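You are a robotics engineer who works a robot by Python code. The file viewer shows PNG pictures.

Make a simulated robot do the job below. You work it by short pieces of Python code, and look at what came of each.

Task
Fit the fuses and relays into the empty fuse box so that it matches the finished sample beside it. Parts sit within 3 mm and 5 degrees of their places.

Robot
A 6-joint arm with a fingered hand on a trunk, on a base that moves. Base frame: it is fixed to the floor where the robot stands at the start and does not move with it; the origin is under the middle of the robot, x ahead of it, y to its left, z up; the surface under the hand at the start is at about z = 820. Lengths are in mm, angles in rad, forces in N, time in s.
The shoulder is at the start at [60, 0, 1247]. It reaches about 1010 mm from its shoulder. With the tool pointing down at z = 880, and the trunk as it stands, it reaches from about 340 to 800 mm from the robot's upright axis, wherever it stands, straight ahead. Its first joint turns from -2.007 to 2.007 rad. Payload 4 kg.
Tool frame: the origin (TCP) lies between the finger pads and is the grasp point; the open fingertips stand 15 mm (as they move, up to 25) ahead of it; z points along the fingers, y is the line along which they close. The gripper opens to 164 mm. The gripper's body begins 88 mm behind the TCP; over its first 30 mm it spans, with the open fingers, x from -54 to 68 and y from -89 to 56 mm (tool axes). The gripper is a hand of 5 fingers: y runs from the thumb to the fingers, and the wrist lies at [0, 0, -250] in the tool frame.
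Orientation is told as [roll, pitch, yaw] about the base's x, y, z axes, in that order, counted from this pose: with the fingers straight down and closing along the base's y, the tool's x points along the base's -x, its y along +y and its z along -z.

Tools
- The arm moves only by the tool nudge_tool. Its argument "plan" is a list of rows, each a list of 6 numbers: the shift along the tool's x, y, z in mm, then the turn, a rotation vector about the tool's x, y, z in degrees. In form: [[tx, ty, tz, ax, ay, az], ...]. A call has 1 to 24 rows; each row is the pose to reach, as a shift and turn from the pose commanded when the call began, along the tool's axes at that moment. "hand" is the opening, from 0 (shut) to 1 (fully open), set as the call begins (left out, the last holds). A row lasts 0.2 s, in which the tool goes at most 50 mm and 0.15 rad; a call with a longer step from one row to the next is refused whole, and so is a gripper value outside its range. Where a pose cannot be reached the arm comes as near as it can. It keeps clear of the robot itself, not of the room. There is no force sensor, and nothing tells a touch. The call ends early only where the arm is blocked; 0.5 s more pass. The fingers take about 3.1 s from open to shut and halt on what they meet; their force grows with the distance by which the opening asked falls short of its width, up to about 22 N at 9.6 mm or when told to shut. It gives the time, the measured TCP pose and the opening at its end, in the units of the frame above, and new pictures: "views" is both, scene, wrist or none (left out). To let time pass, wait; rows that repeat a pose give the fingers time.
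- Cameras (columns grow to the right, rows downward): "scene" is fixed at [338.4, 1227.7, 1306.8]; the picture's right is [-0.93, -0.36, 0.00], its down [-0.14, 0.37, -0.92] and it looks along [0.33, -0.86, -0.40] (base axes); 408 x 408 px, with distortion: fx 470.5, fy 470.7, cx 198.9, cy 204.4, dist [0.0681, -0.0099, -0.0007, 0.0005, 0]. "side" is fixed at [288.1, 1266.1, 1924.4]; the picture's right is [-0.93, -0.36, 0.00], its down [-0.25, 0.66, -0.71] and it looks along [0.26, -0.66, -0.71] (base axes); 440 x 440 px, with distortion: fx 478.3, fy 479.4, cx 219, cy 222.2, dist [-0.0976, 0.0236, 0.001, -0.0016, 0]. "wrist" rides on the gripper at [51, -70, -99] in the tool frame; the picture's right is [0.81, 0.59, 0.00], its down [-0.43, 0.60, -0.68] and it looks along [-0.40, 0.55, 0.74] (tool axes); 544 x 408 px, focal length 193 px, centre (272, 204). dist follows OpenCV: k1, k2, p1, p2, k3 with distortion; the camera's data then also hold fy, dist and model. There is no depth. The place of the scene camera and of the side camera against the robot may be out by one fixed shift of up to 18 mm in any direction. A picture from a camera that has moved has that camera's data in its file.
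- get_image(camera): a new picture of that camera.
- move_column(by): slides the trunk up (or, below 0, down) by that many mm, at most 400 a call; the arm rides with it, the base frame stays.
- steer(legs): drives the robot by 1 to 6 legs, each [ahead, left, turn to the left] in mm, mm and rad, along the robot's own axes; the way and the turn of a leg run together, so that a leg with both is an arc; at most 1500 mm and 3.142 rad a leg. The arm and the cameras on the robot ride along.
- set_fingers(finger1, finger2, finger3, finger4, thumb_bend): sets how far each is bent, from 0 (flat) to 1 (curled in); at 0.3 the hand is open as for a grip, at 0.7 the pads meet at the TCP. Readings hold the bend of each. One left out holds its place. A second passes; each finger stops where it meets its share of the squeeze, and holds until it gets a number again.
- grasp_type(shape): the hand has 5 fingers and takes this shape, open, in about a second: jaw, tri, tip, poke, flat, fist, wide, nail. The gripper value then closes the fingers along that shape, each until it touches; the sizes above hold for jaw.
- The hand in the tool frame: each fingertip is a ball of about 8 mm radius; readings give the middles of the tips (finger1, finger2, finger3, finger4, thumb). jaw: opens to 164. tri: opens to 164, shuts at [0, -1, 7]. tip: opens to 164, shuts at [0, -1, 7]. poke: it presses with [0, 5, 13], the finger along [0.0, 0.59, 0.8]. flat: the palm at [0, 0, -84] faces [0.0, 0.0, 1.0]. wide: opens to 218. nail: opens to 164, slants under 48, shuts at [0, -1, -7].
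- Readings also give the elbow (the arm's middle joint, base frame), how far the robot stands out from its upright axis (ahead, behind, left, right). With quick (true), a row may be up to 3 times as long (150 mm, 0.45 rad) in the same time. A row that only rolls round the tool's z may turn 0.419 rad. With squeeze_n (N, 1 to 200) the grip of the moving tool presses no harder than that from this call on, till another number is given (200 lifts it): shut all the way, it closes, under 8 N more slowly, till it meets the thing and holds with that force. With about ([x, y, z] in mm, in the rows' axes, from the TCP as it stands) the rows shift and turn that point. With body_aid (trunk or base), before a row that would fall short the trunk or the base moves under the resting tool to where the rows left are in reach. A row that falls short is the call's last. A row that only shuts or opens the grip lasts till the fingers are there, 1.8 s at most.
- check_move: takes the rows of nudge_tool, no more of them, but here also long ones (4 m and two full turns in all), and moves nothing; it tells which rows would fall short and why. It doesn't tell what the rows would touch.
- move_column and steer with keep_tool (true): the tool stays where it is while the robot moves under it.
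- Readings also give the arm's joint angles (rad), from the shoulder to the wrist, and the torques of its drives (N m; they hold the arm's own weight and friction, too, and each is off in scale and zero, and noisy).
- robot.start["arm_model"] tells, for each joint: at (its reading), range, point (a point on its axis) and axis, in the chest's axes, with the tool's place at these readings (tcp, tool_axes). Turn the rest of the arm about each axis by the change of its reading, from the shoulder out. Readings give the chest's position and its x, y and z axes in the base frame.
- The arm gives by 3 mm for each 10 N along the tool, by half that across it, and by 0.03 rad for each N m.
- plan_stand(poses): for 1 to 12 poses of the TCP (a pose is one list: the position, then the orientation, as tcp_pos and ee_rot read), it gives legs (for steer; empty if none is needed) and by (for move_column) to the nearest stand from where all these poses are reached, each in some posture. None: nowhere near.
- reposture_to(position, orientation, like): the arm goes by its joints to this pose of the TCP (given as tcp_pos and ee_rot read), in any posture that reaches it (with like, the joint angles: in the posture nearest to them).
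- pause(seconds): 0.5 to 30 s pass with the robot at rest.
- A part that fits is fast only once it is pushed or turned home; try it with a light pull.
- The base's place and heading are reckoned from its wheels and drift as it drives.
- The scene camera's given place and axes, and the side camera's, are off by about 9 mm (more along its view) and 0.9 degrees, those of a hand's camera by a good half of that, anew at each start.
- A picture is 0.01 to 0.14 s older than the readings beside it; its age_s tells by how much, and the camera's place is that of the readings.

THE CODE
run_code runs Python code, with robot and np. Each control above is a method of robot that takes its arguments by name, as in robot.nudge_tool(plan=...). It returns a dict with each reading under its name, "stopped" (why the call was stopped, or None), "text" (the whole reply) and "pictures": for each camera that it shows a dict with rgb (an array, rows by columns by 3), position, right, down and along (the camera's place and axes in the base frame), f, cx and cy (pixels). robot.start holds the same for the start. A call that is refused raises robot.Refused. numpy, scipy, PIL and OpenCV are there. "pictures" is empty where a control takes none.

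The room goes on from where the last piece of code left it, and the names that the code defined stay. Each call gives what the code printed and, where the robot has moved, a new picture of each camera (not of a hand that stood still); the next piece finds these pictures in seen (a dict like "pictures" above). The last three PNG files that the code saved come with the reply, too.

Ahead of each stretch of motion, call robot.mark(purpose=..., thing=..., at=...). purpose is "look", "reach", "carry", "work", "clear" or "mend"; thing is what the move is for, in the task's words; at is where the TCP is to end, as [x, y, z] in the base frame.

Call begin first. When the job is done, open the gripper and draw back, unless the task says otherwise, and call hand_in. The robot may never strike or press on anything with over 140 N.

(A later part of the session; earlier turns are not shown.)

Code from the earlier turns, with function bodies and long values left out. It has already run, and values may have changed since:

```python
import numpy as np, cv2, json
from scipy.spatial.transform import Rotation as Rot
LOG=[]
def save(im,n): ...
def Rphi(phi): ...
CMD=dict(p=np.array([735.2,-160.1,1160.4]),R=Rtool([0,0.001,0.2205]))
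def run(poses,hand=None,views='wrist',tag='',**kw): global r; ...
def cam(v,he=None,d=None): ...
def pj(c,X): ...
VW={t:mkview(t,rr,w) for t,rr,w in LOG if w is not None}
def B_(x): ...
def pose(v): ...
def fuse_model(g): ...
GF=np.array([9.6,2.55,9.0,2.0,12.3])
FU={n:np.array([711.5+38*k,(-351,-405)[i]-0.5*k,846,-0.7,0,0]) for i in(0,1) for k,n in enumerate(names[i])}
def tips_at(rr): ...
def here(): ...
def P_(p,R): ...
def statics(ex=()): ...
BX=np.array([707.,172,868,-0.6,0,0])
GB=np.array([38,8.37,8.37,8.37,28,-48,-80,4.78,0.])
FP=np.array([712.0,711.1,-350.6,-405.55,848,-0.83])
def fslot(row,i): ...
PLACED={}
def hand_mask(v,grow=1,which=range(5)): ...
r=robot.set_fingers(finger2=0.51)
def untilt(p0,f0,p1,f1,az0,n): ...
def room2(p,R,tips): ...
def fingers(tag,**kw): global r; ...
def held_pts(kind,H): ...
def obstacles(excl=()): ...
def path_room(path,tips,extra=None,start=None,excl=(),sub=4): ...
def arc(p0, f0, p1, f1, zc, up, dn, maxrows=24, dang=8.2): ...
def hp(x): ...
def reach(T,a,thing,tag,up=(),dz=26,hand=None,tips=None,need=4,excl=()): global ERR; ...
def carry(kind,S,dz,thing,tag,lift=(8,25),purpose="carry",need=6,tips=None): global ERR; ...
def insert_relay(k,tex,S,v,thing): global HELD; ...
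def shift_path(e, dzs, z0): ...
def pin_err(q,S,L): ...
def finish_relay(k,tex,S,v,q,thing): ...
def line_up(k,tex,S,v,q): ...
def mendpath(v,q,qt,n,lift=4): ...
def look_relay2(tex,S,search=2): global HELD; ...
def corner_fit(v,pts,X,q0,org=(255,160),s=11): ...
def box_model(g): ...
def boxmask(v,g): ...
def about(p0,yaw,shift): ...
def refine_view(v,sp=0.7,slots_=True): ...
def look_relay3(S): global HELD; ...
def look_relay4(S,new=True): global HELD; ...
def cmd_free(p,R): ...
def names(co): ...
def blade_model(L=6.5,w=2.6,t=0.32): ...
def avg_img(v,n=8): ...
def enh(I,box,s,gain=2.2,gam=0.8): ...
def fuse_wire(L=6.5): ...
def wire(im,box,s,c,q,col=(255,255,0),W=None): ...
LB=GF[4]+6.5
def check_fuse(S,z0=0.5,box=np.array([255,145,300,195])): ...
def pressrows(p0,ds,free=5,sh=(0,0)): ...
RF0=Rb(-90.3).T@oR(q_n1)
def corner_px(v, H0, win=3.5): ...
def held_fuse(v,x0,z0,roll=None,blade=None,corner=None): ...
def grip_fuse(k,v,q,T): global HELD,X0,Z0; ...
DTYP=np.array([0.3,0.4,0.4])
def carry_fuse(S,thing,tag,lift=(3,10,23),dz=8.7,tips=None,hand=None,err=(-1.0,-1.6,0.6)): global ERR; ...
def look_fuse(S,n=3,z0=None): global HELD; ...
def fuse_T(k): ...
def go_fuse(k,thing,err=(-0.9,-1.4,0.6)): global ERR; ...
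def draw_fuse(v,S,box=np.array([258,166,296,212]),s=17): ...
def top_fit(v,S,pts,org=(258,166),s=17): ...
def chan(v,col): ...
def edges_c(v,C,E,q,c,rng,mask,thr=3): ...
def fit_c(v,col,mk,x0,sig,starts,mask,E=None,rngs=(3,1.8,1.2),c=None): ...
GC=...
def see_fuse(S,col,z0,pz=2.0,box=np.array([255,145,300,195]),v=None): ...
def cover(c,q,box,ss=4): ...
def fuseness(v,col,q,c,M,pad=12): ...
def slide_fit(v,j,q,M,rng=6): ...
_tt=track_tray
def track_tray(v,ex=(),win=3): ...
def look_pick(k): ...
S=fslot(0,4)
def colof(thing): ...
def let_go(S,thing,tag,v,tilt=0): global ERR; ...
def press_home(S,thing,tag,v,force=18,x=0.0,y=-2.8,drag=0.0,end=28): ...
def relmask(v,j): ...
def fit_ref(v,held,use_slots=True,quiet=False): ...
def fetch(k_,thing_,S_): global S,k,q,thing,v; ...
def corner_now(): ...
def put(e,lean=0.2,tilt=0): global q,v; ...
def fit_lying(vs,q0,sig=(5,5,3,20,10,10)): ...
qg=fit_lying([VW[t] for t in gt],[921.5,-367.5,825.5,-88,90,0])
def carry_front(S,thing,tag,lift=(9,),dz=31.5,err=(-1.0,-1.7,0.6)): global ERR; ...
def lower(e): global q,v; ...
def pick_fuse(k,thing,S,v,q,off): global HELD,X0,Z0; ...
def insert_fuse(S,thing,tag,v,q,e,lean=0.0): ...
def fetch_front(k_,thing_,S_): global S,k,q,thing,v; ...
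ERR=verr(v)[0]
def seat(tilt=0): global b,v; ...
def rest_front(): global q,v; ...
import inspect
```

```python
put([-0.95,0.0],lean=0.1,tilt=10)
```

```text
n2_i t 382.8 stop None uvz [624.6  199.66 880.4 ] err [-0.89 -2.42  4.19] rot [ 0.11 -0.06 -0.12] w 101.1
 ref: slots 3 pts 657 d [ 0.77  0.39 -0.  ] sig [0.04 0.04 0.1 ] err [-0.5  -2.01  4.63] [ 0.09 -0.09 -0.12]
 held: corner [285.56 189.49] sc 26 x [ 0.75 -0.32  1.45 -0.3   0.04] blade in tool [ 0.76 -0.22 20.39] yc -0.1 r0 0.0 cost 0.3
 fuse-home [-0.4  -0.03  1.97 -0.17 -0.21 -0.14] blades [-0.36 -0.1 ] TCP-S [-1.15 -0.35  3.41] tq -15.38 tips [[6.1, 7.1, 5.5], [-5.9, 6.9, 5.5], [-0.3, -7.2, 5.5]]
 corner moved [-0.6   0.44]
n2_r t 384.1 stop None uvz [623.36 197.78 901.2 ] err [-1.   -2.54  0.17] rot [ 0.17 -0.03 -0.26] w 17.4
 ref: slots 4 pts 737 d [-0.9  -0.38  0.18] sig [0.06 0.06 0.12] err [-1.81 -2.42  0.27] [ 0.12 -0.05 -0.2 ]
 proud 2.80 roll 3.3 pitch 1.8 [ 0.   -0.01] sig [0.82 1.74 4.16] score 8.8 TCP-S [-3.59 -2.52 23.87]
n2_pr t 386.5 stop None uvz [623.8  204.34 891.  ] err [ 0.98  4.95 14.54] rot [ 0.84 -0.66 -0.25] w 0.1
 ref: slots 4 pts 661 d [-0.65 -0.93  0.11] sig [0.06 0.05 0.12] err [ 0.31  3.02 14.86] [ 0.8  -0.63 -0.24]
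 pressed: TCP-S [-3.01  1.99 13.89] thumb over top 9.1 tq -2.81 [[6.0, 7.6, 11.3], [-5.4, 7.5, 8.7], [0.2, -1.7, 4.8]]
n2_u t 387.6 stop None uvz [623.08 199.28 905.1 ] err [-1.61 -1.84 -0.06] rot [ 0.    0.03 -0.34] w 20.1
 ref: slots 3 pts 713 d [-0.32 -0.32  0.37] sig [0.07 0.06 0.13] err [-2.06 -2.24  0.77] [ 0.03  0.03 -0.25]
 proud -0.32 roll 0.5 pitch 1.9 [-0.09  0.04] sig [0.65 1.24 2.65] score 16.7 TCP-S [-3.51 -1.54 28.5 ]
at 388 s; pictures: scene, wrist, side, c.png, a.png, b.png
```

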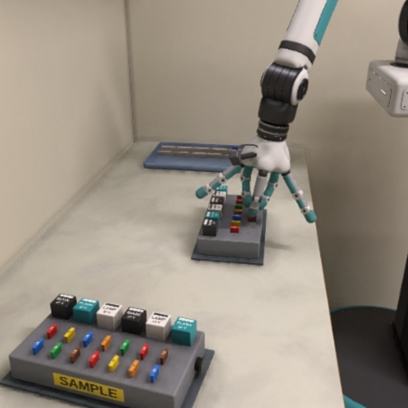

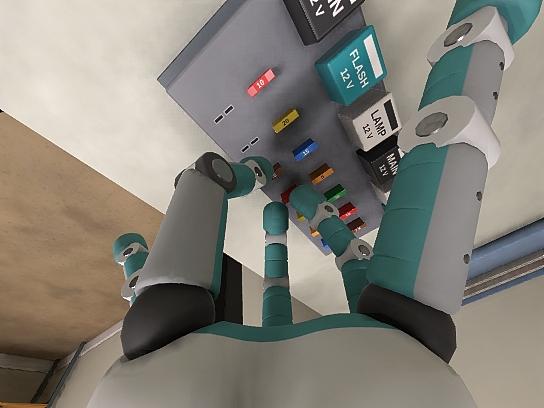

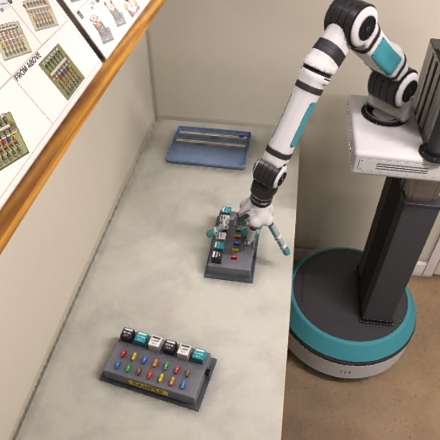

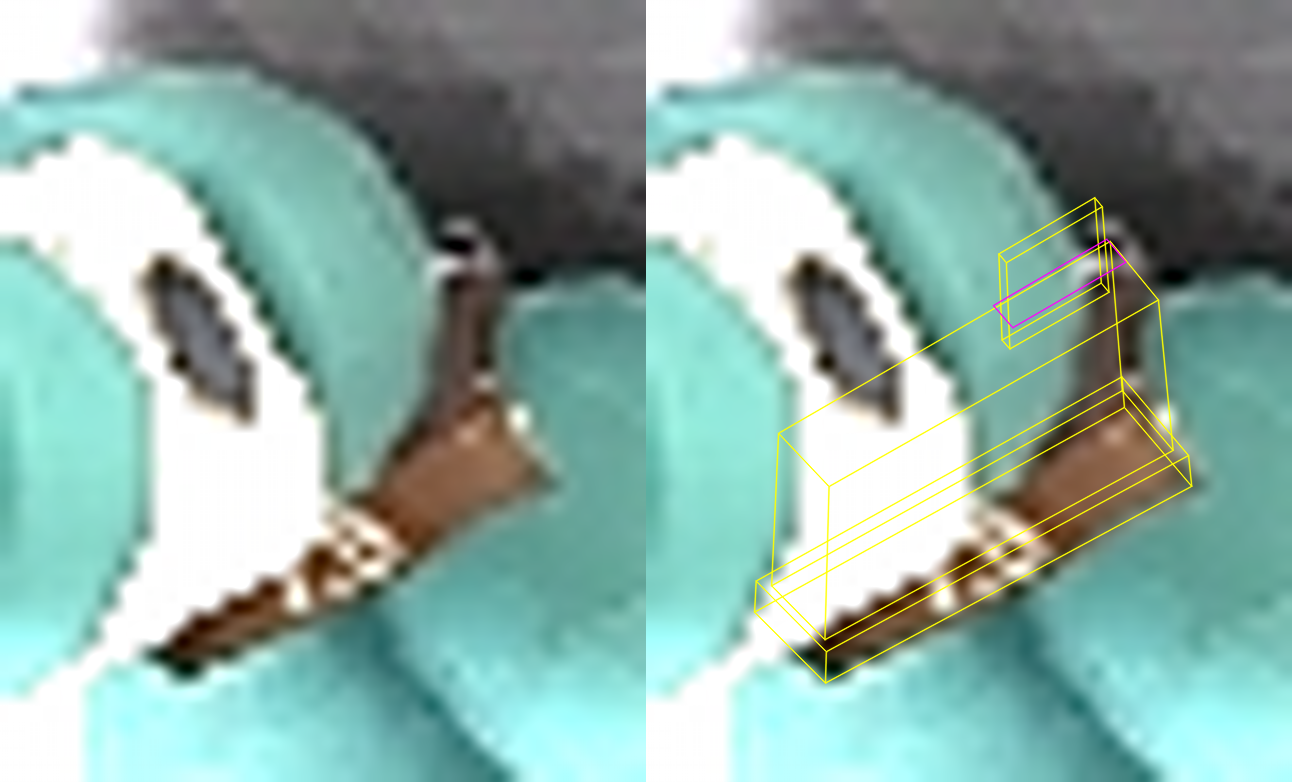

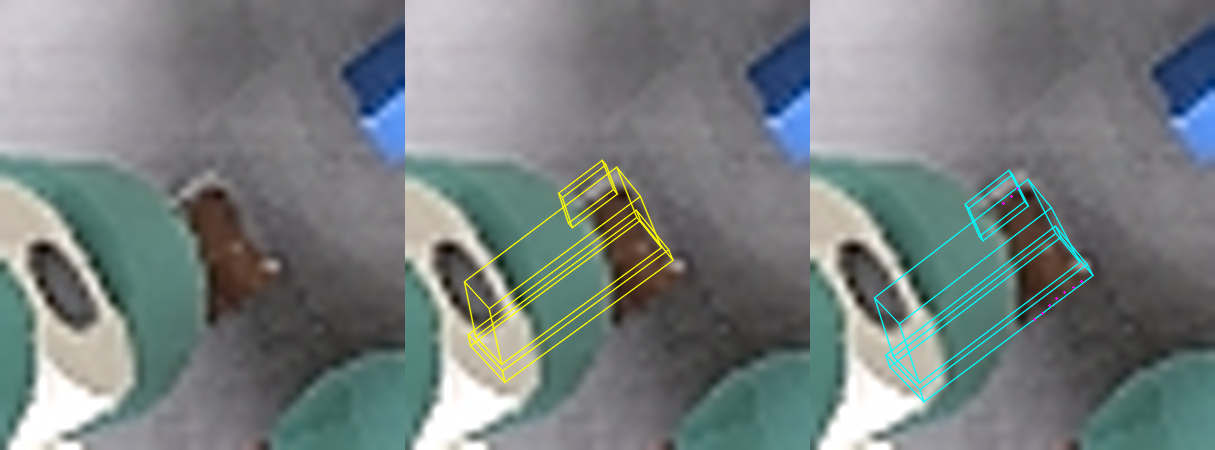

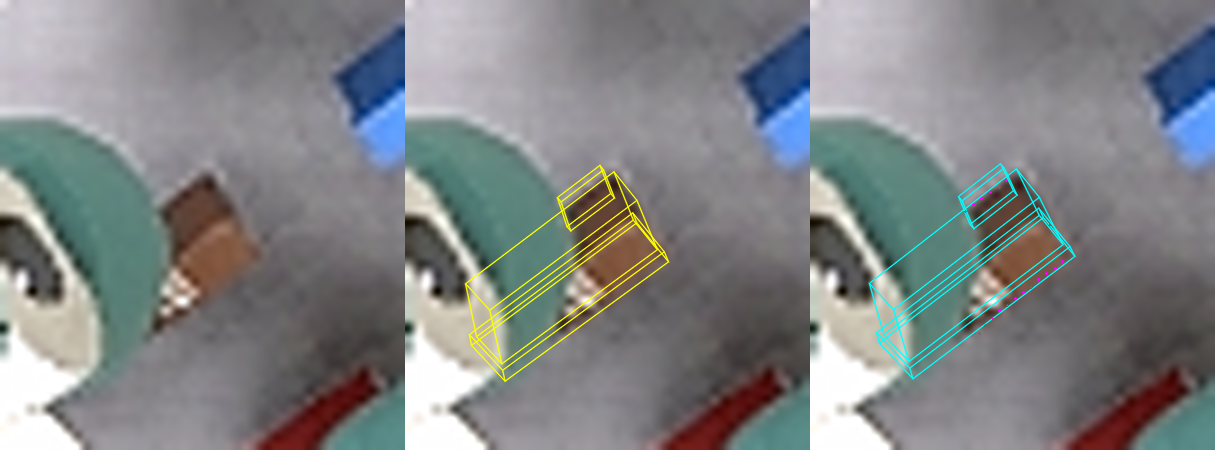

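```python
PLACED['F13']=('F',S)
seen_=set()
for tag,rr,pic in LOG:
    t=np.array(rr['fingertips']); key=(round(rr['gripper_width']/1.5),round(t[4,1]),round(t[0,0]/10))
    if key in seen_: continue
    seen_.add(key); print(tag,rr['gripper_width'],rr['bend'],t[[0,1,2,4]].tolist())
print('GF',GF,'GC',GC,'GB',GB,'BX',BX,'LB',LB,'qg',qg)
print([k_ for k_,v_ in VW.items() if 'occ' in v_])
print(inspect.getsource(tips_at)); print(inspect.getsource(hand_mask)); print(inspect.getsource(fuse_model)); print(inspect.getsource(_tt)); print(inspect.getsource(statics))
print(robot.start['arm_model']); print(r['joints'] if 'joints' in r else r.keys())
```

```text
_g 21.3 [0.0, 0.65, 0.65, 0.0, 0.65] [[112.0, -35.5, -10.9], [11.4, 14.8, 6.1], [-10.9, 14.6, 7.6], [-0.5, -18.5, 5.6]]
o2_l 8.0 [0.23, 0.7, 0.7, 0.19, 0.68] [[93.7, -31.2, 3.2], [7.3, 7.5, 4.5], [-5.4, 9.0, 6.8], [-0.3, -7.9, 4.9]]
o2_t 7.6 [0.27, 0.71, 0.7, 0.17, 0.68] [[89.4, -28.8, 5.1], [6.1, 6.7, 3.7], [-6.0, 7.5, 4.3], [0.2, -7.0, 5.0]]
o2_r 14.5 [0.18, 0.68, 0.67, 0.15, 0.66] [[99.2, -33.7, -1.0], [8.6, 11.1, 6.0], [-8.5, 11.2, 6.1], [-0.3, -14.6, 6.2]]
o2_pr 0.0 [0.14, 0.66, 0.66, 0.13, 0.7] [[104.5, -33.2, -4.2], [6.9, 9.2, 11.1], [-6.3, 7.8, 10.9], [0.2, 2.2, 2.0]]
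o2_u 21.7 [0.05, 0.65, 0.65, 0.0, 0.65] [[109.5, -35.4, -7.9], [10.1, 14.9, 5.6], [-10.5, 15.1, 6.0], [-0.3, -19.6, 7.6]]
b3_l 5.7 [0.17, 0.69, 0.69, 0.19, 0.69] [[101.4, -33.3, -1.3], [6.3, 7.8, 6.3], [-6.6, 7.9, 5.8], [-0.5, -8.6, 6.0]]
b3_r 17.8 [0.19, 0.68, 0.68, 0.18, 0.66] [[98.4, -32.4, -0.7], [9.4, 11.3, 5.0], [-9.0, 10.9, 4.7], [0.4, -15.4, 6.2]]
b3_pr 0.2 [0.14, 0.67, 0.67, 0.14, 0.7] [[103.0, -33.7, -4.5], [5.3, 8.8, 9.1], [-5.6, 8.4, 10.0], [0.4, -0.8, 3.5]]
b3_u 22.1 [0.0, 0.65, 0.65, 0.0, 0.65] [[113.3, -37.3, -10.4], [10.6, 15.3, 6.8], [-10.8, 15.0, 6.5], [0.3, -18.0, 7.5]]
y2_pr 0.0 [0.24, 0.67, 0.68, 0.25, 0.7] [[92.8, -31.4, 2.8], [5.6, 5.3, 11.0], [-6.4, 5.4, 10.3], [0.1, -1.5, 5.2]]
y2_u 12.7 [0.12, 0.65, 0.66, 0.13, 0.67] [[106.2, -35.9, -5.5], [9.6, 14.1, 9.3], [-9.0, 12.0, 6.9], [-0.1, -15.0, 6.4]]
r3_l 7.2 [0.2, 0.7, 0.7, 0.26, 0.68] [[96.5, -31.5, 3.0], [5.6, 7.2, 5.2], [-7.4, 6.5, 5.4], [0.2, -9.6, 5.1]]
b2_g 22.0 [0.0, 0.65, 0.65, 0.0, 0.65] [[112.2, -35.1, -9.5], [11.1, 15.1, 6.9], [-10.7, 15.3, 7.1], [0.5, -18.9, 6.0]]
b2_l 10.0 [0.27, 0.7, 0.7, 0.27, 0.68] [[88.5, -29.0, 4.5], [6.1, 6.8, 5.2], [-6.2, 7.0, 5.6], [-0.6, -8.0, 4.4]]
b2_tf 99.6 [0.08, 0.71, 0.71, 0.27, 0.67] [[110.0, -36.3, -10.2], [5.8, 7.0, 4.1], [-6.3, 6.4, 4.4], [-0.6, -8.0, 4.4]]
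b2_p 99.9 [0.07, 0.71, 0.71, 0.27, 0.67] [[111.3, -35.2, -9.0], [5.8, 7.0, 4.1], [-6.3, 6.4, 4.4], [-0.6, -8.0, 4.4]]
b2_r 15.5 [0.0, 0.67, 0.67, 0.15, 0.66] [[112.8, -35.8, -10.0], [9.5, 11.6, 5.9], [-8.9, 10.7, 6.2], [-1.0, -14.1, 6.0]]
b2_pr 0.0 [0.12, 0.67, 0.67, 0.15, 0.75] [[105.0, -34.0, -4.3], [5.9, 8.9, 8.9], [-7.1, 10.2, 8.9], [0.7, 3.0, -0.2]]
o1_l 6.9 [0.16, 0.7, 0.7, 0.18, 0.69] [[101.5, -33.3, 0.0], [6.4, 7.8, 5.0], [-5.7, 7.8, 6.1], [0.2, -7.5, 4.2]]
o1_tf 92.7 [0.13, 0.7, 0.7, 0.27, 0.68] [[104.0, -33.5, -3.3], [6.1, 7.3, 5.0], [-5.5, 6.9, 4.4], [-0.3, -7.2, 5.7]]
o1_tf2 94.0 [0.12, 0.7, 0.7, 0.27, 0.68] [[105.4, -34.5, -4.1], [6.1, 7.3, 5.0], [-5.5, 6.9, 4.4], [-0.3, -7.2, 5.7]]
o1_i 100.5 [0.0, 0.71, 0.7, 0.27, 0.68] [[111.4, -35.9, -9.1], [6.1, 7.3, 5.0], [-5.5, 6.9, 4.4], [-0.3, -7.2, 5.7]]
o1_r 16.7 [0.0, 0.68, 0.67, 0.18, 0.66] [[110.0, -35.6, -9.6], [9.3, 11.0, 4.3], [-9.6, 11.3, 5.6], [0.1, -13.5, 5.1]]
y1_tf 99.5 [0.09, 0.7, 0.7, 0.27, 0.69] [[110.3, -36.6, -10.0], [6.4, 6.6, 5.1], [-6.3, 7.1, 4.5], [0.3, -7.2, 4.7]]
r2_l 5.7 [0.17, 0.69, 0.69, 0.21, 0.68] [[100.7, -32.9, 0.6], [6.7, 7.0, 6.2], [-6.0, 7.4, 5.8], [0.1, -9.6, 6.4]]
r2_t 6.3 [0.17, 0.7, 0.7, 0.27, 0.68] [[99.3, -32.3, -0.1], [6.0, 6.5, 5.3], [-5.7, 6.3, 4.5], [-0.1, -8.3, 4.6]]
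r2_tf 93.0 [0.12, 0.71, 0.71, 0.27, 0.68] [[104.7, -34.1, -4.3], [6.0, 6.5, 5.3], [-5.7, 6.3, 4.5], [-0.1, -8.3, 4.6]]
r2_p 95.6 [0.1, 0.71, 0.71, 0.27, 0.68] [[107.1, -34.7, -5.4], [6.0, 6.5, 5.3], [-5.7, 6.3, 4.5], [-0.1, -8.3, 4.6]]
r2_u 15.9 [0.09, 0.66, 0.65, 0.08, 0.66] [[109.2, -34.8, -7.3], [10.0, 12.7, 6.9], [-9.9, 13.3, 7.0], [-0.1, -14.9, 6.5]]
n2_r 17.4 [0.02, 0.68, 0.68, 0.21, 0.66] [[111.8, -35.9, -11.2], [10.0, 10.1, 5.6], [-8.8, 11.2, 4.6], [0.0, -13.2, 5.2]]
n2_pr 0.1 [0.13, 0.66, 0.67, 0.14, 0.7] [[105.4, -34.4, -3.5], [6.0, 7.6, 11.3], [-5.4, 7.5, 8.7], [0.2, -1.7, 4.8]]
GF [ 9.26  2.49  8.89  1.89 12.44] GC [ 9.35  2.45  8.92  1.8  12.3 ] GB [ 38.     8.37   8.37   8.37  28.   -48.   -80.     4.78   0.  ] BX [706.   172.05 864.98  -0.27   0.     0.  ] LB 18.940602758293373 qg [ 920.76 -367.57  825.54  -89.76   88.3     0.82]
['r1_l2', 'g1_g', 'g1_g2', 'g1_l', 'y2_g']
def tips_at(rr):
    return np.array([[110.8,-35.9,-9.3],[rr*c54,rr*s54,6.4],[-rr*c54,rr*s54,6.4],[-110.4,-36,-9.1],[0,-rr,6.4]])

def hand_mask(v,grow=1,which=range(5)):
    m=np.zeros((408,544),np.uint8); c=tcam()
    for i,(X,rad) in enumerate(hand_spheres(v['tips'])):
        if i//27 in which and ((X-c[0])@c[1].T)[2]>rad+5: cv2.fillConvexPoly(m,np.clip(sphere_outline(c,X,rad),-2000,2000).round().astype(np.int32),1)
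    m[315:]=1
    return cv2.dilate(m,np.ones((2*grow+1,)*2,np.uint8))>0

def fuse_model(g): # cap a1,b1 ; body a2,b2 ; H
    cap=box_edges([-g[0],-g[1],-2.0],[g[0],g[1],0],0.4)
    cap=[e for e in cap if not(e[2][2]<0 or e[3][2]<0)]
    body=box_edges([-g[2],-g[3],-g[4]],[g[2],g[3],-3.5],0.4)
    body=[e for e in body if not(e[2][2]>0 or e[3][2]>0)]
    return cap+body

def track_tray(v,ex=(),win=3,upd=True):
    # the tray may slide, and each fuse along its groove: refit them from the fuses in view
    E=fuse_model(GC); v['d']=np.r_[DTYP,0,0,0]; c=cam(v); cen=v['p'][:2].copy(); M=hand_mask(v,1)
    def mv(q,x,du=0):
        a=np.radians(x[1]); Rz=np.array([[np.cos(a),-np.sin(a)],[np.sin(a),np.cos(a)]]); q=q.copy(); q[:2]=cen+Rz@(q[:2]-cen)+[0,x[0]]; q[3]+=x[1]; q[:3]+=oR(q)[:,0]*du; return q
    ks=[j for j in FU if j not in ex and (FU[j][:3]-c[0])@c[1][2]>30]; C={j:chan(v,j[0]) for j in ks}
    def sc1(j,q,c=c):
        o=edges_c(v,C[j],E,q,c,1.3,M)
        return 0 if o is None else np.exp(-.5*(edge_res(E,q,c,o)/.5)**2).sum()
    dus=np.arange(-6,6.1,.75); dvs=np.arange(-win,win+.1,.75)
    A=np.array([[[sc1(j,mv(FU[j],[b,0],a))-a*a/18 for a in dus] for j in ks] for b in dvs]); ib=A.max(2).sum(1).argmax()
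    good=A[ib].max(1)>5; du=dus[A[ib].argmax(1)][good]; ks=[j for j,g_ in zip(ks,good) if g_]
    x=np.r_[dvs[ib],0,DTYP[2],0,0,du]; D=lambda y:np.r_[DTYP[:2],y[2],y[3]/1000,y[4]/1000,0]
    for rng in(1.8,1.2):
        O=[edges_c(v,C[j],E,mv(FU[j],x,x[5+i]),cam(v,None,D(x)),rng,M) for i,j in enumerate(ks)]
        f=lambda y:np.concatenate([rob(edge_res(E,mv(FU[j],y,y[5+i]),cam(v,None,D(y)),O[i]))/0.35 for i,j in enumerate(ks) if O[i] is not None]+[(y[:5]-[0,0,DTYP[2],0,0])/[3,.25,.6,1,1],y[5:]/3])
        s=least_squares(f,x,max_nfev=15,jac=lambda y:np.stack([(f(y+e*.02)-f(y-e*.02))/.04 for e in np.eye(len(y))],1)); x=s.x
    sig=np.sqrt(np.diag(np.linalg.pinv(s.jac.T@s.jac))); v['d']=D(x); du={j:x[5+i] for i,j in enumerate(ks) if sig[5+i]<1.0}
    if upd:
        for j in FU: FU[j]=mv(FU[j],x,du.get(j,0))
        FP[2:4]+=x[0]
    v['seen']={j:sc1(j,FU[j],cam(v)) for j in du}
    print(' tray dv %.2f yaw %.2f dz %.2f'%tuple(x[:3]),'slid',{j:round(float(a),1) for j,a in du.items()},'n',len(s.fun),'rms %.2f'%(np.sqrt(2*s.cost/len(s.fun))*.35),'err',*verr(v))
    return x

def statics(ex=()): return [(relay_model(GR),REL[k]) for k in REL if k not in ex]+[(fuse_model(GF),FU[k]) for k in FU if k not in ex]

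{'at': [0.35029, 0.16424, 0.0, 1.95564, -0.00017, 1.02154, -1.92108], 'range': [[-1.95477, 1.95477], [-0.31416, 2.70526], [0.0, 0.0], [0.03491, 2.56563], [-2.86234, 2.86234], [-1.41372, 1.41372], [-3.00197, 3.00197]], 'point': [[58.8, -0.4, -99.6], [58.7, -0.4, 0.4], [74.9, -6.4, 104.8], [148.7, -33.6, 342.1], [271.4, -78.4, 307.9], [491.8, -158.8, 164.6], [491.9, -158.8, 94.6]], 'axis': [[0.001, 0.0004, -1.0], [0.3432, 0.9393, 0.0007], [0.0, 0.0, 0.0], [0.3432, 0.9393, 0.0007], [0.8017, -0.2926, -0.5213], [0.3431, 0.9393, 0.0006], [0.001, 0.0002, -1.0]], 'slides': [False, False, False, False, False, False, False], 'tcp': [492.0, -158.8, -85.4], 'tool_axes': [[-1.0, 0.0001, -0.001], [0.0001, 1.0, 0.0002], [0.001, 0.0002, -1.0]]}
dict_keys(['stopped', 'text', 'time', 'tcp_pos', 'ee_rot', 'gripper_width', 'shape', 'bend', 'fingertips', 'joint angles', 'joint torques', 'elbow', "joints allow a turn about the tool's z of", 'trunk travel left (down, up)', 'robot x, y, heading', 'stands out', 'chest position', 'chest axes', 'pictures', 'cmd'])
at 388 s; pictures: none, as the robot has not moved
```

```python
seen_=set()
for tag,rr,pic in LOG[:110]:
    t=np.array(rr['fingertips']); key=(round(rr['gripper_width']/4),rr.get('shape'))
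    if key in seen_: continue
    seen_.add(key); print(tag,rr.get('shape'),rr['gripper_width'],rr['bend'],t[[0,1,2,4]].tolist())
print(r['text'])
print('FP',FP)
ims=[]
for tg in ['r1_l2','g1_g','g1_l','y2_g']:
    v_=VW[tg]; u=pj(cam(v_),[qg[:3]+[6,0,0]])[0]; box=np.array([u[0]-30,u[1]-30,u[0]+30,u[1]+30]).astype(int); box=np.clip(box,0,[544,408,544,408]); print(tg,u,pose(v_)[0])
    im=enh(v_['img'],box,6,1.4); im2=wire(im,box,6,cam(v_),qg); ims.append(cv2.resize(np.vstack([im,im2]),(360,720)))
save(np.hstack(ims),'a.png')
```

```text
stand jaw 164.0 [0.3, 0.3, 0.3, 0.3, 0.3] [[84.8, -28.1, 7.4], [53.5, 72.2, 7.1], [-52.5, 72.8, 6.5], [0.1, -90.1, 6.9]]
tri tri 164.0 [0.0, 0.3, 0.3, 0.0, 0.21] [[112.3, -35.8, -9.6], [53.5, 72.2, 7.1], [-52.5, 72.8, 6.5], [0.1, -90.1, 6.9]]
in1 tri 46.0 [0.0, 0.59, 0.59, 0.0, 0.59] [[110.1, -35.8, -7.6], [19.5, 24.6, 6.2], [-17.8, 24.9, 6.5], [-0.2, -30.3, 6.4]]
wA_c tri 27.1 [0.13, 0.65, 0.65, 0.13, 0.63] [[104.5, -34.2, -2.7], [8.6, 17.5, 4.7], [-8.1, 17.2, 4.8], [0.3, -19.1, 5.8]]
wA_r tri 45.4 [0.0, 0.59, 0.59, 0.07, 0.59] [[112.6, -36.9, -11.7], [17.8, 24.9, 7.3], [-17.3, 25.0, 7.6], [-0.3, -30.7, 6.8]]
tA_t tri 26.0 [0.27, 0.6, 0.73, 0.26, 0.66] [[88.7, -29.7, 4.5], [29.6, 12.4, 7.3], [-7.9, 4.2, -0.9], [-0.6, -7.3, -0.9]]
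m3 fingers 77.9 [0.27, 0.51, 0.72, 0.26, 0.67] [[88.7, -29.7, 4.5], [28.6, 37.5, 6.8], [-6.6, 6.9, -0.9], [0.2, -3.5, -2.3]]
m6 fingers 97.5 [0.02, 0.61, 0.62, 0.08, 0.57] [[110.9, -36.3, -10.0], [16.4, 20.8, 6.3], [-14.8, 20.2, 6.7], [-0.1, -36.5, 7.3]]
m8 fingers 98.1 [0.01, 0.63, 0.64, 0.05, 0.62] [[110.9, -36.3, -10.0], [8.8, 14.8, 10.6], [-8.9, 15.2, 10.7], [0.6, -23.8, 7.6]]
tA_o tri 50.4 [0.0, 0.58, 0.58, 0.0, 0.57] [[110.9, -36.3, -10.0], [19.0, 25.6, 6.0], [-18.7, 26.7, 7.3], [-0.1, -34.3, 7.1]]
tA_pr tri 0.2 [0.18, 0.68, 0.7, 0.23, 0.7] [[99.5, -32.2, 1.1], [4.3, 2.0, 9.5], [-6.6, 2.6, 8.3], [-0.3, -5.3, 6.3]]
bA_i2 tri 31.4 [0.27, 0.66, 0.66, 0.26, 0.62] [[88.8, -29.6, 5.1], [6.6, 16.4, 4.6], [-7.5, 16.7, 3.6], [0.1, -22.2, 5.7]]
bB_m3 tri 21.5 [0.27, 0.61, 0.72, 0.26, 0.67] [[88.7, -30.2, 4.2], [16.2, 19.1, 8.8], [-14.1, 1.1, 0.1], [-0.4, -7.3, 0.2]]
n1_c tri 2.5 [0.16, 0.69, 0.69, 0.13, 0.69] [[102.5, -33.1, -2.0], [6.0, 8.1, 7.0], [-5.0, 7.8, 7.2], [0.2, -6.0, 5.3]]
r1_r tri 17.7 [0.12, 0.67, 0.66, 0.11, 0.65] [[105.8, -35.8, -5.4], [10.4, 11.7, 6.0], [-10.0, 13.8, 6.3], [-0.1, -16.7, 6.6]]
g1_l tri 6.7 [0.17, 0.69, 0.69, 0.16, 0.69] [[100.1, -32.1, 0.3], [6.8, 8.2, 6.1], [-6.6, 7.9, 6.5], [0.3, -7.2, 5.8]]
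g1_u tri 12.9 [0.13, 0.66, 0.67, 0.13, 0.67] [[104.6, -34.5, -4.2], [9.8, 12.0, 7.2], [-9.7, 11.2, 7.3], [-0.6, -14.9, 7.5]]
time: 387.6
tcp_pos: [564.6, 330.4, 905.1]
ee_rot: [-0.001, 0.174, -2.933]
gripper_width: 20.1
shape: tri
bend: [0.0, 0.65, 0.65, 0.0, 0.65]
fingertips: [[110.9, -36.1, -8.1], [10.9, 15.8, 7.0], [-11.8, 14.9, 6.8], [-112.4, -37.1, -10.5], [0.1, -19.1, 7.0]]
joint angles: [-0.822, 0.705, 0.0, 1.939, -0.335, 0.394, 2.705]
joint torques: [0.39, -19.07, 0.26, -6.63, -0.25, 0.02, 0.0]
elbow: [406.5, 123.1, 1490.2]
joints allow a turn about the tool's z of: [0.349, -5.585]
trunk travel left (down, up): [-775.0, 215.0]
robot x, y, heading: [216.7, -113.5, 0.224]
stands out: [556.0, 342.0, 454.0, 312.0]
chest position: [219.3, -110.7, 1246.2]
chest axes: [[0.9761, 0.2175, -0.001], [-0.2175, 0.9761, -0.0023], [0.0005, 0.0025, 1.0]]
FP [ 712.04  711.64 -348.81 -403.78  847.43   -0.32]
r1_l2 [354.05 143.28] [ 864.65 -353.14  861.35]
g1_g [273.68 116.94] [ 900.4  -406.38  852.23]
g1_l [275.28 114.01] [ 900.7  -403.91  864.75]
y2_g [330.08  75.  ] [ 862.04 -406.33  851.78]
at 388 s; pictures: a.png
```

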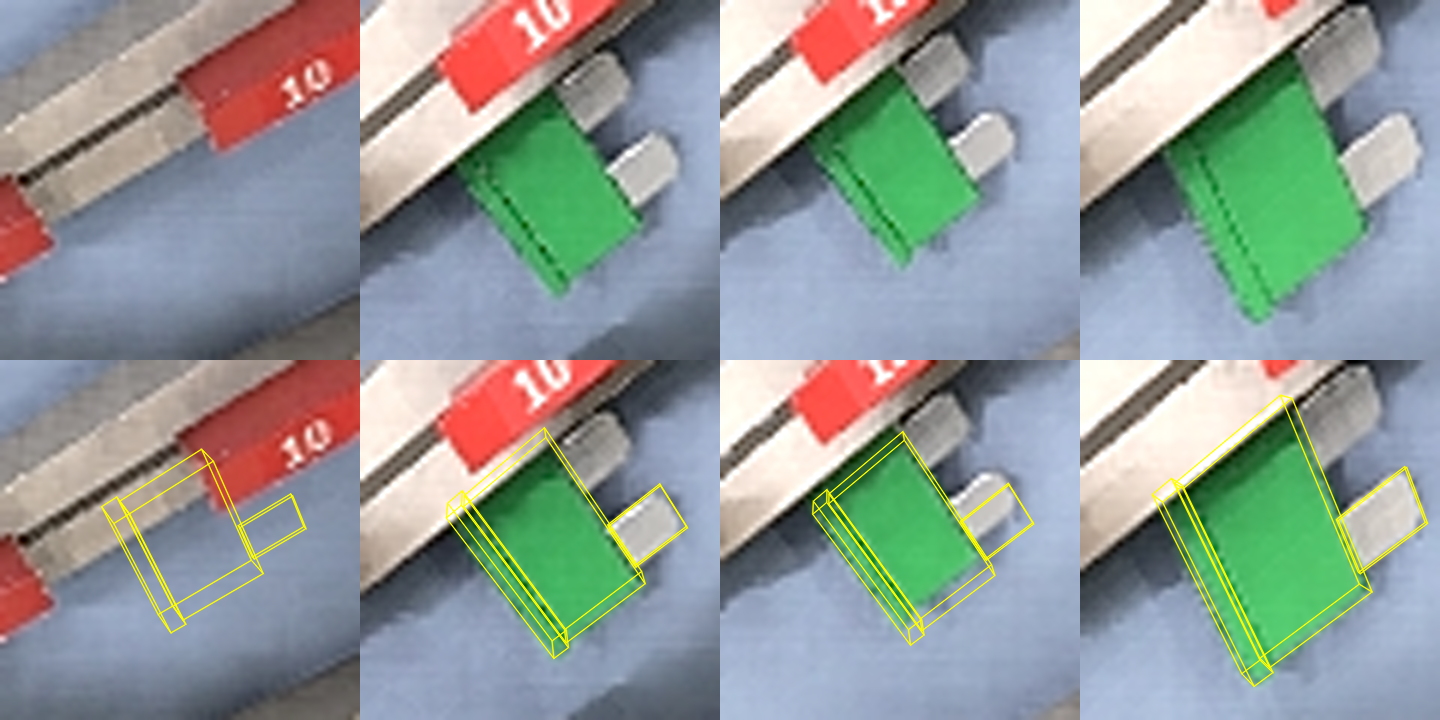

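```python
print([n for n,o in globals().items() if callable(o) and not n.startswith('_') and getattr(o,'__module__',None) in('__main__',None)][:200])
print(list(VW.keys()))
def ortho(v_,u0,u1,v0,v1,z,s=3,gain=1.3,step=20):
    uu,vv=np.meshgrid(np.arange(u1,u0,-1/s),np.arange(v1,v0,-1/s),indexing='ij')
    c=cam(v_); X=np.c_[uu.ravel(),vv.ravel(),np.full(uu.size,z)]; P=pj(c,X).reshape(*uu.shape,2).astype(np.float32)
    im=cv2.remap(np.asarray(v_['img'],np.float32),P[...,0],P[...,1],cv2.INTER_CUBIC); im=np.clip(im*gain,0,255).astype(np.uint8)
    for a in range(int(np.ceil(u0/step))*step,u1,step):
        y=int((u1-a)*s); im[y,::6]=(255,255,0); cv2.putText(im,str(a),(0,y),0,.35,(255,0,0),1)
    for b_ in range(int(np.ceil(v0/step))*step,v1,step):
        x=min(int((v1-b_)*s),im.shape[1]-1); im[::6,x]=(255,255,0); cv2.putText(im,str(b_),(x-14,10),0,.35,(255,0,0),1)
    return im
save(np.hstack([ortho(VW['y2_g'],860,1020,-480,-220,835),ortho(VW['n2_l'],860,1020,-480,-220,835)]),'a.png')
save(ortho(VW['n2_u'],480,760,180,380,820,step=20),'b.png')
save(ortho(VW['n2_u'],590,740,180,310,865,s=6,step=10),'c.png')
```

```text
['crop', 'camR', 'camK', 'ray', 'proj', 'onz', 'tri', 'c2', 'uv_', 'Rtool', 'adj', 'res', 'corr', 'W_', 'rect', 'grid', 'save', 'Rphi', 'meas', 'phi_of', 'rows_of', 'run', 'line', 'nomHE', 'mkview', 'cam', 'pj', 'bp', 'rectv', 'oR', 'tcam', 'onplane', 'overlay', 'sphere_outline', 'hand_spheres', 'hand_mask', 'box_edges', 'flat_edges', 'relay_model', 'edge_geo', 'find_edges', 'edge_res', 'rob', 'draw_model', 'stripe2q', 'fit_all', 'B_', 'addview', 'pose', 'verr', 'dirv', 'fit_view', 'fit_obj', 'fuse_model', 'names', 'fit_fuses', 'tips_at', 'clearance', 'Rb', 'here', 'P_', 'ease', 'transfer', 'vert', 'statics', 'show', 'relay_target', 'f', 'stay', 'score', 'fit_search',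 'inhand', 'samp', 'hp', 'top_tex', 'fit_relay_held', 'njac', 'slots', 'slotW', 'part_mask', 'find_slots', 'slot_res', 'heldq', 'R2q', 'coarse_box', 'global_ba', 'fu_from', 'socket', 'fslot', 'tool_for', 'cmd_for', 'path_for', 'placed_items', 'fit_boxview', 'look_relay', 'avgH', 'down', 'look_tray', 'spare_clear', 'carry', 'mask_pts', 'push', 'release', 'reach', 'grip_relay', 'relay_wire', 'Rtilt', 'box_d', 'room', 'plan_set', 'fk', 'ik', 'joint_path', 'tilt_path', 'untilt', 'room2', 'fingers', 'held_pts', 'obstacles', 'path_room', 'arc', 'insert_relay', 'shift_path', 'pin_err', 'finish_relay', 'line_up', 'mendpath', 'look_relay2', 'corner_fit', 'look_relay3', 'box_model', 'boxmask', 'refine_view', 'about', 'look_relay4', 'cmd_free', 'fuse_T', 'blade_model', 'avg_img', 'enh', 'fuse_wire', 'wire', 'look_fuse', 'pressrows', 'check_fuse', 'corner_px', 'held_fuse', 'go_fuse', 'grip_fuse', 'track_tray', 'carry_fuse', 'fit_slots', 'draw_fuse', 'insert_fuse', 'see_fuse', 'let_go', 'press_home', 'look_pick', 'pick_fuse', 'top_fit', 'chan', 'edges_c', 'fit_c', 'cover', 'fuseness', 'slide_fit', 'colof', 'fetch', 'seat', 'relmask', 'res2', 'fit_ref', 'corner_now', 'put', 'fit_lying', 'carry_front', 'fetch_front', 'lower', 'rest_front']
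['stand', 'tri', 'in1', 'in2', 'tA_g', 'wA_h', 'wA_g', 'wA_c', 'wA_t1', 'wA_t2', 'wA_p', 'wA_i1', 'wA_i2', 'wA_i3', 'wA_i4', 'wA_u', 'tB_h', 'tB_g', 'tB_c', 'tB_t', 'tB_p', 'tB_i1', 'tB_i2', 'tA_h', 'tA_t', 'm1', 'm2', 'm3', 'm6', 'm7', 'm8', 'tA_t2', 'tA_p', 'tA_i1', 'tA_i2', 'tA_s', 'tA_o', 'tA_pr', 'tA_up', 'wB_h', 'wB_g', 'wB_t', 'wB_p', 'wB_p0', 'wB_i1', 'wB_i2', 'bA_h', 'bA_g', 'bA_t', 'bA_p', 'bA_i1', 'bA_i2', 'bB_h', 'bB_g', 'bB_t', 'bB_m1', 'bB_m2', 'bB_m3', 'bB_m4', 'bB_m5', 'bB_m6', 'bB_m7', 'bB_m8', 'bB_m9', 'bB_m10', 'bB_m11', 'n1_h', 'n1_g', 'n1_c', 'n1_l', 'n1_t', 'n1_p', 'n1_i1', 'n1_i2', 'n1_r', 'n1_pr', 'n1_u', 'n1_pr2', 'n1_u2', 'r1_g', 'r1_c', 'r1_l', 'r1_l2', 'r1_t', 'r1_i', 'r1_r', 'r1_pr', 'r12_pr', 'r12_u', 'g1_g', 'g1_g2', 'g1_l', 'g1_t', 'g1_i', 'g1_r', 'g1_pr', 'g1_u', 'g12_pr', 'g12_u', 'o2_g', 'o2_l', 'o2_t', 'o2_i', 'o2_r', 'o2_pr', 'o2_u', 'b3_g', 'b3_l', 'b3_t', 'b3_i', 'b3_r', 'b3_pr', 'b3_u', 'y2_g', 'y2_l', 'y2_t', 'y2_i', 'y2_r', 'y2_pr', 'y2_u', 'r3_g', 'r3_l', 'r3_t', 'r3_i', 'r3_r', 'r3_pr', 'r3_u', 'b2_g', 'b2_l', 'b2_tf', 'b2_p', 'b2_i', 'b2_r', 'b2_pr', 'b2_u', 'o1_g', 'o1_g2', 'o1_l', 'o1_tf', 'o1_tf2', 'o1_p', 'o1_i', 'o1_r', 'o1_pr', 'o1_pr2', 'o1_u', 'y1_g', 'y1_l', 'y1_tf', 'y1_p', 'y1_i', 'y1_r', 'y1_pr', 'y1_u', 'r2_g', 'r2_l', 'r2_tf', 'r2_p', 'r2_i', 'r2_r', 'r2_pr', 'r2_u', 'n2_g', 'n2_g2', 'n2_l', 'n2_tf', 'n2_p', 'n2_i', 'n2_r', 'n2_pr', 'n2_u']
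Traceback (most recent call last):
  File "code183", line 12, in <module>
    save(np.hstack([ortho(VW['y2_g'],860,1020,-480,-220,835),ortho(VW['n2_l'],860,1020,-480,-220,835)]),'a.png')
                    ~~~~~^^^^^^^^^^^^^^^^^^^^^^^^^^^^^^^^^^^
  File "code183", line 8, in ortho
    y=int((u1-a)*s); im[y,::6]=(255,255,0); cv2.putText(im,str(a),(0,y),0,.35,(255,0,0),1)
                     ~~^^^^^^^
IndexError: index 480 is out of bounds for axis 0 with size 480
at 388 s; pictures: none, as the robot has not moved
```

```python
def ortho(v_,u0,u1,v0,v1,z,s=3,gain=1.3,step=20):
    uu,vv=np.meshgrid(np.arange(u1,u0,-1/s),np.arange(v1,v0,-1/s),indexing='ij')
    c=cam(v_); X=np.c_[uu.ravel(),vv.ravel(),np.full(uu.size,z)]; P=pj(c,X).reshape(*uu.shape,2).astype(np.float32)
    im=cv2.remap(np.asarray(v_['img'],np.float32),P[...,0],P[...,1],cv2.INTER_CUBIC); im=np.ascontiguousarray(np.clip(im*gain,0,255).astype(np.uint8))
    for a in range(int(np.ceil(u0/step))*step,u1,step):
        y=min(int((u1-a)*s),im.shape[0]-1); im[y,::6]=(255,255,0); cv2.putText(im,str(a),(0,y),0,.35,(255,0,0),1)
    for b_ in range(int(np.ceil(v0/step))*step,v1,step):
        x=min(int((v1-b_)*s),im.shape[1]-1); im[::6,x]=(255,255,0); cv2.putText(im,str(b_),(x-14,10),0,.35,(255,0,0),1)
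    return im
save(np.vstack([ortho(VW['y2_g'],860,1020,-480,-200,835,s=4),ortho(VW['n2_l'],860,1020,-480,-200,835,s=4)]),'a.png')
save(ortho(VW['n2_u'],480,760,180,380,820,step=20),'b.png')
save(ortho(VW['n2_u'],590,740,180,310,865,s=6,step=10),'c.png')
```

```text
at 388 s; pictures: a.png, b.png, c.png
```

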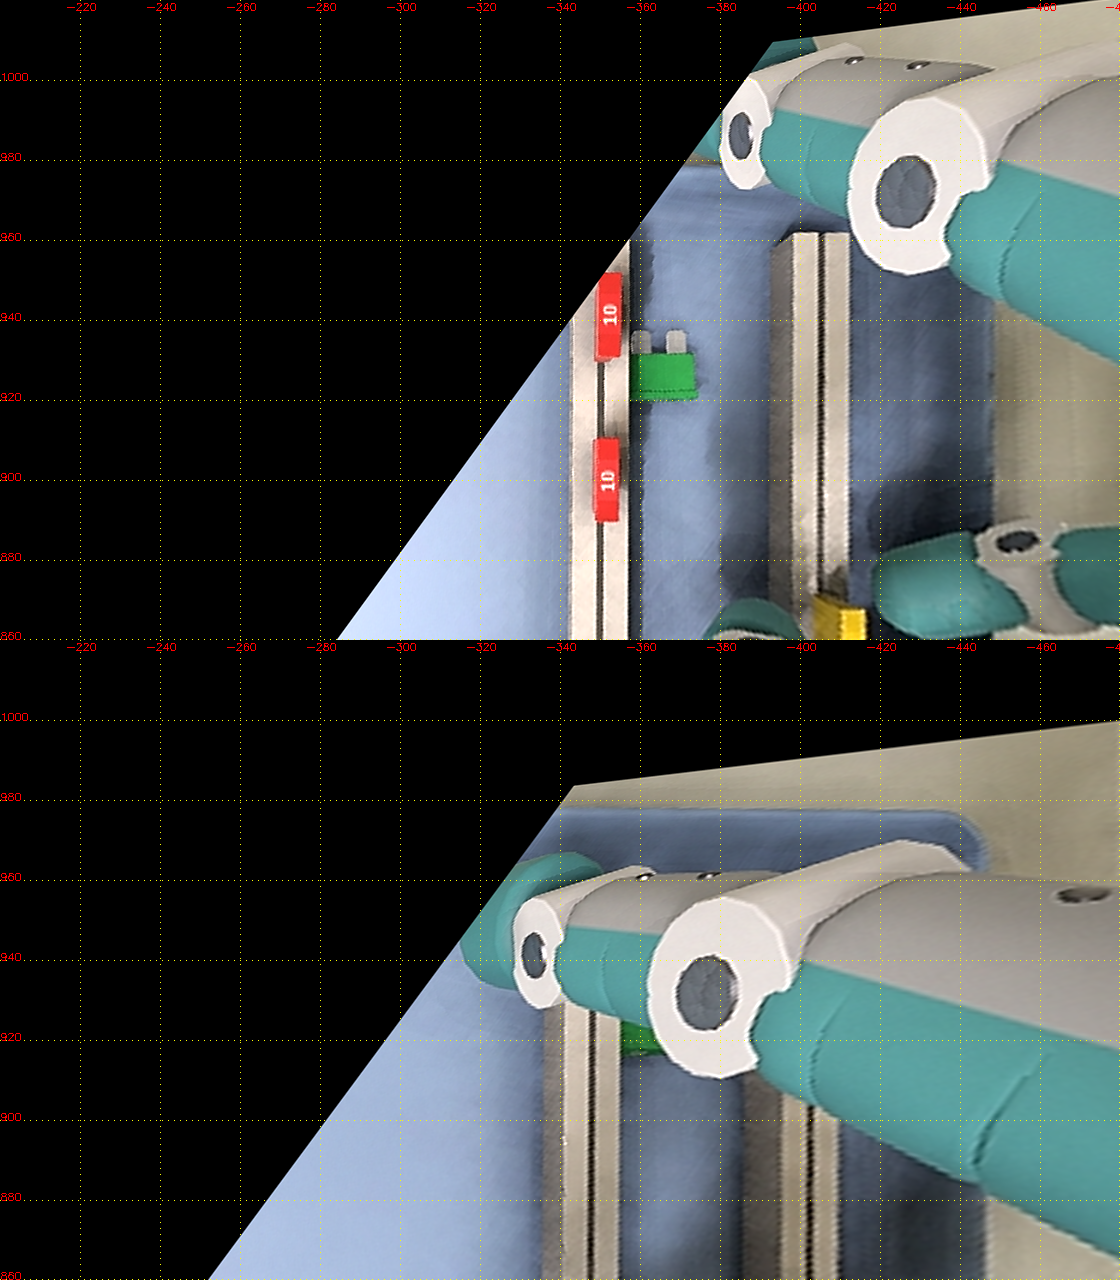

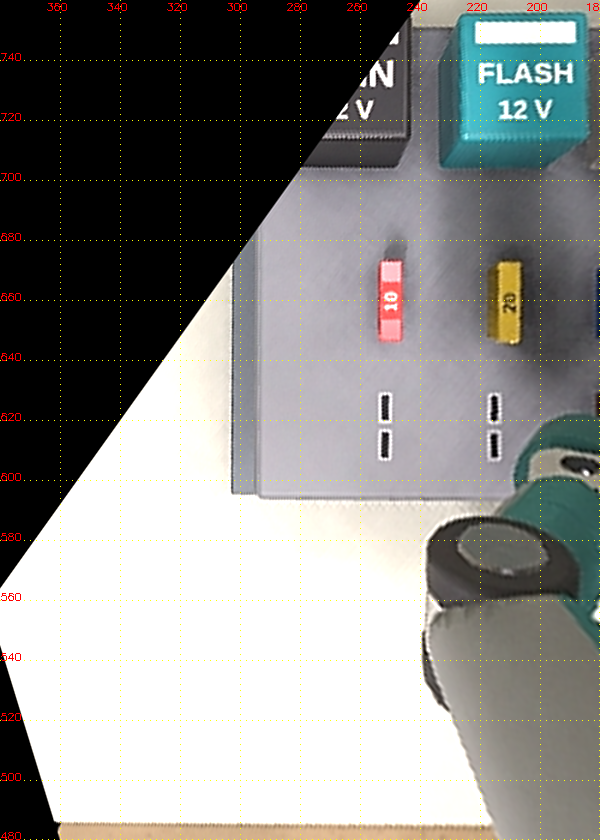

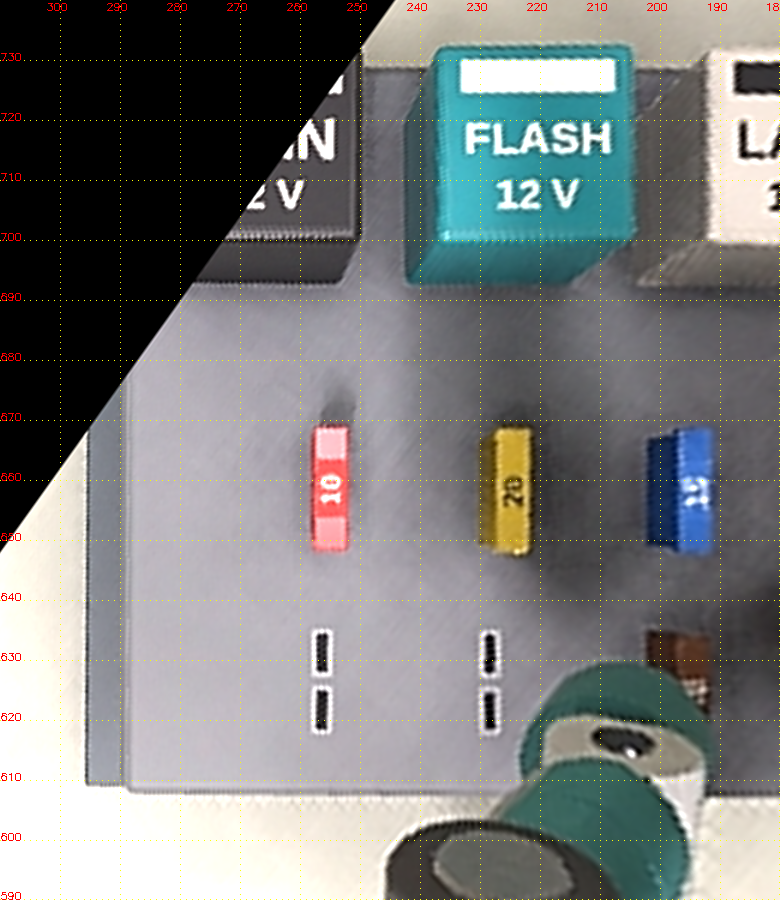

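```python
ims=[ortho(VW[t],660,1020,-480,-180,835,s=1.5,step=40) for t in ['in1','in2','wA_h','wB_h','bA_h','bB_h']]
save(np.vstack([np.hstack(ims[:3]),np.hstack(ims[3:])]),'a.png')
print(DTYP,ERR,RF0)
```

```text
[0.3 0.4 0.4] [-1.  -1.7  0.4] [[ 1.  0.  0.]
 [ 0. -1.  0.]
 [ 0.  0. -1.]]
at 388 s; pictures: a.png
```

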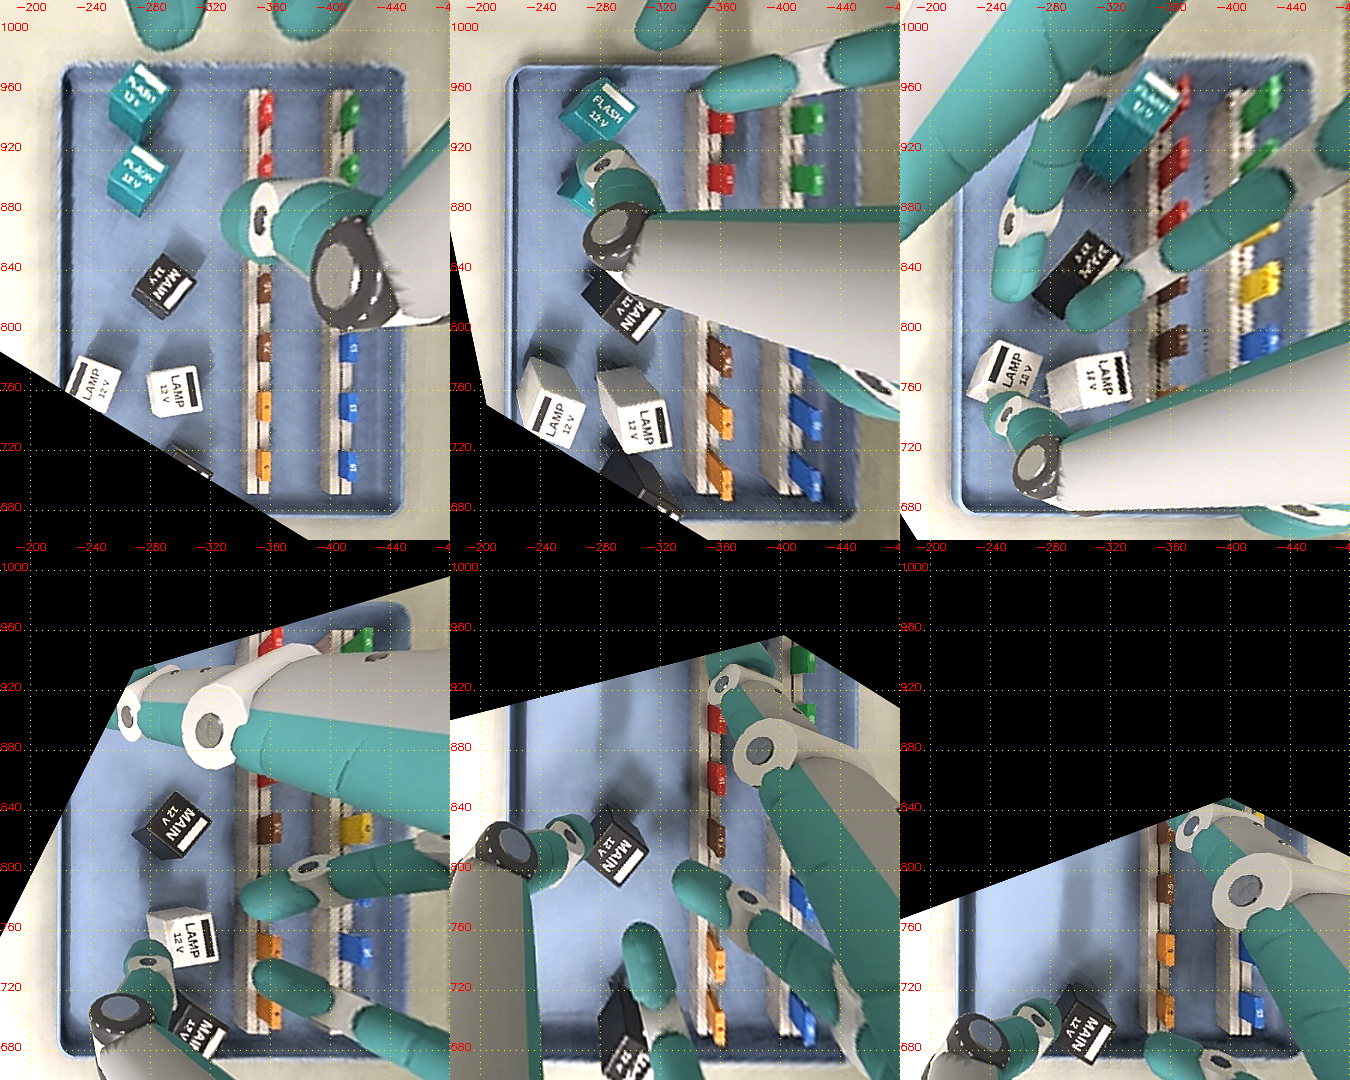

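```python
ERR=np.array([-1.0,-1.7,0.6]); p,f=here(); print(p,f)
tilt=Rot.from_matrix(CMD['R']@Rphi(f).T).as_rotvec()
p1=p+[8,-14,30]
path=[P_(p+(p1-p)*np.array([s_**2,s_**2,s_]),Rot.from_rotvec(tilt*(1-0.5*s_)).as_matrix()@Rphi(f+6*s_**2)) for s_ in(0.3,0.7,1.0)]
print(path_room(path,tips_at(19)))
robot.mark(purpose="mend",thing="green fuse lying in the tray",at=[float(x) for x in B_([928,-371.5,830])])
run(path,tag='g2_up',views=None)
r=robot.grasp_type(shape='nail'); print(r['text'])
```

```text
[623.69 199.42 905.76] -90.29544240731539
{}
g2_up t 388.5 stop None uvz [633.07 184.85 935.2 ] err [ 0.38 -2.27  0.04] rot [ 0.04 -0.01  0.05] w 20.1
time: 389.4
tcp_pos: [577.3, 318.8, 934.7]
ee_rot: [0.01, 0.087, -2.825]
gripper_width: 152.8
shape: nail
bend: [0.0, 0.31, 0.32, 0.0, 0.33]
fingertips: [[110.9, -36.1, -8.1], [52.3, 70.9, 7.3], [-51.4, 69.9, 8.4], [-112.4, -37.1, -10.5], [0.6, -89.1, 6.8]]
joint angles: [-0.759, 0.651, 0.0, 1.916, -0.126, 0.511, 2.339]
joint torques: [0.36, -18.91, 0.41, -6.73, -0.11, -0.06, -0.01]
elbow: [411.9, 101.1, 1505.4]
trunk travel left (down, up): [-775.0, 215.0]
robot x, y, heading: [216.7, -113.4, 0.224]
stands out: [564.0, 342.0, 446.0, 312.0]
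chest position: [219.5, -110.7, 1246.3]
chest axes: [[0.9761, 0.2175, -0.0011], [-0.2175, 0.9761, -0.0022], [0.0006, 0.0024, 1.0]]
at 390 s; pictures: scene, wrist, side
```

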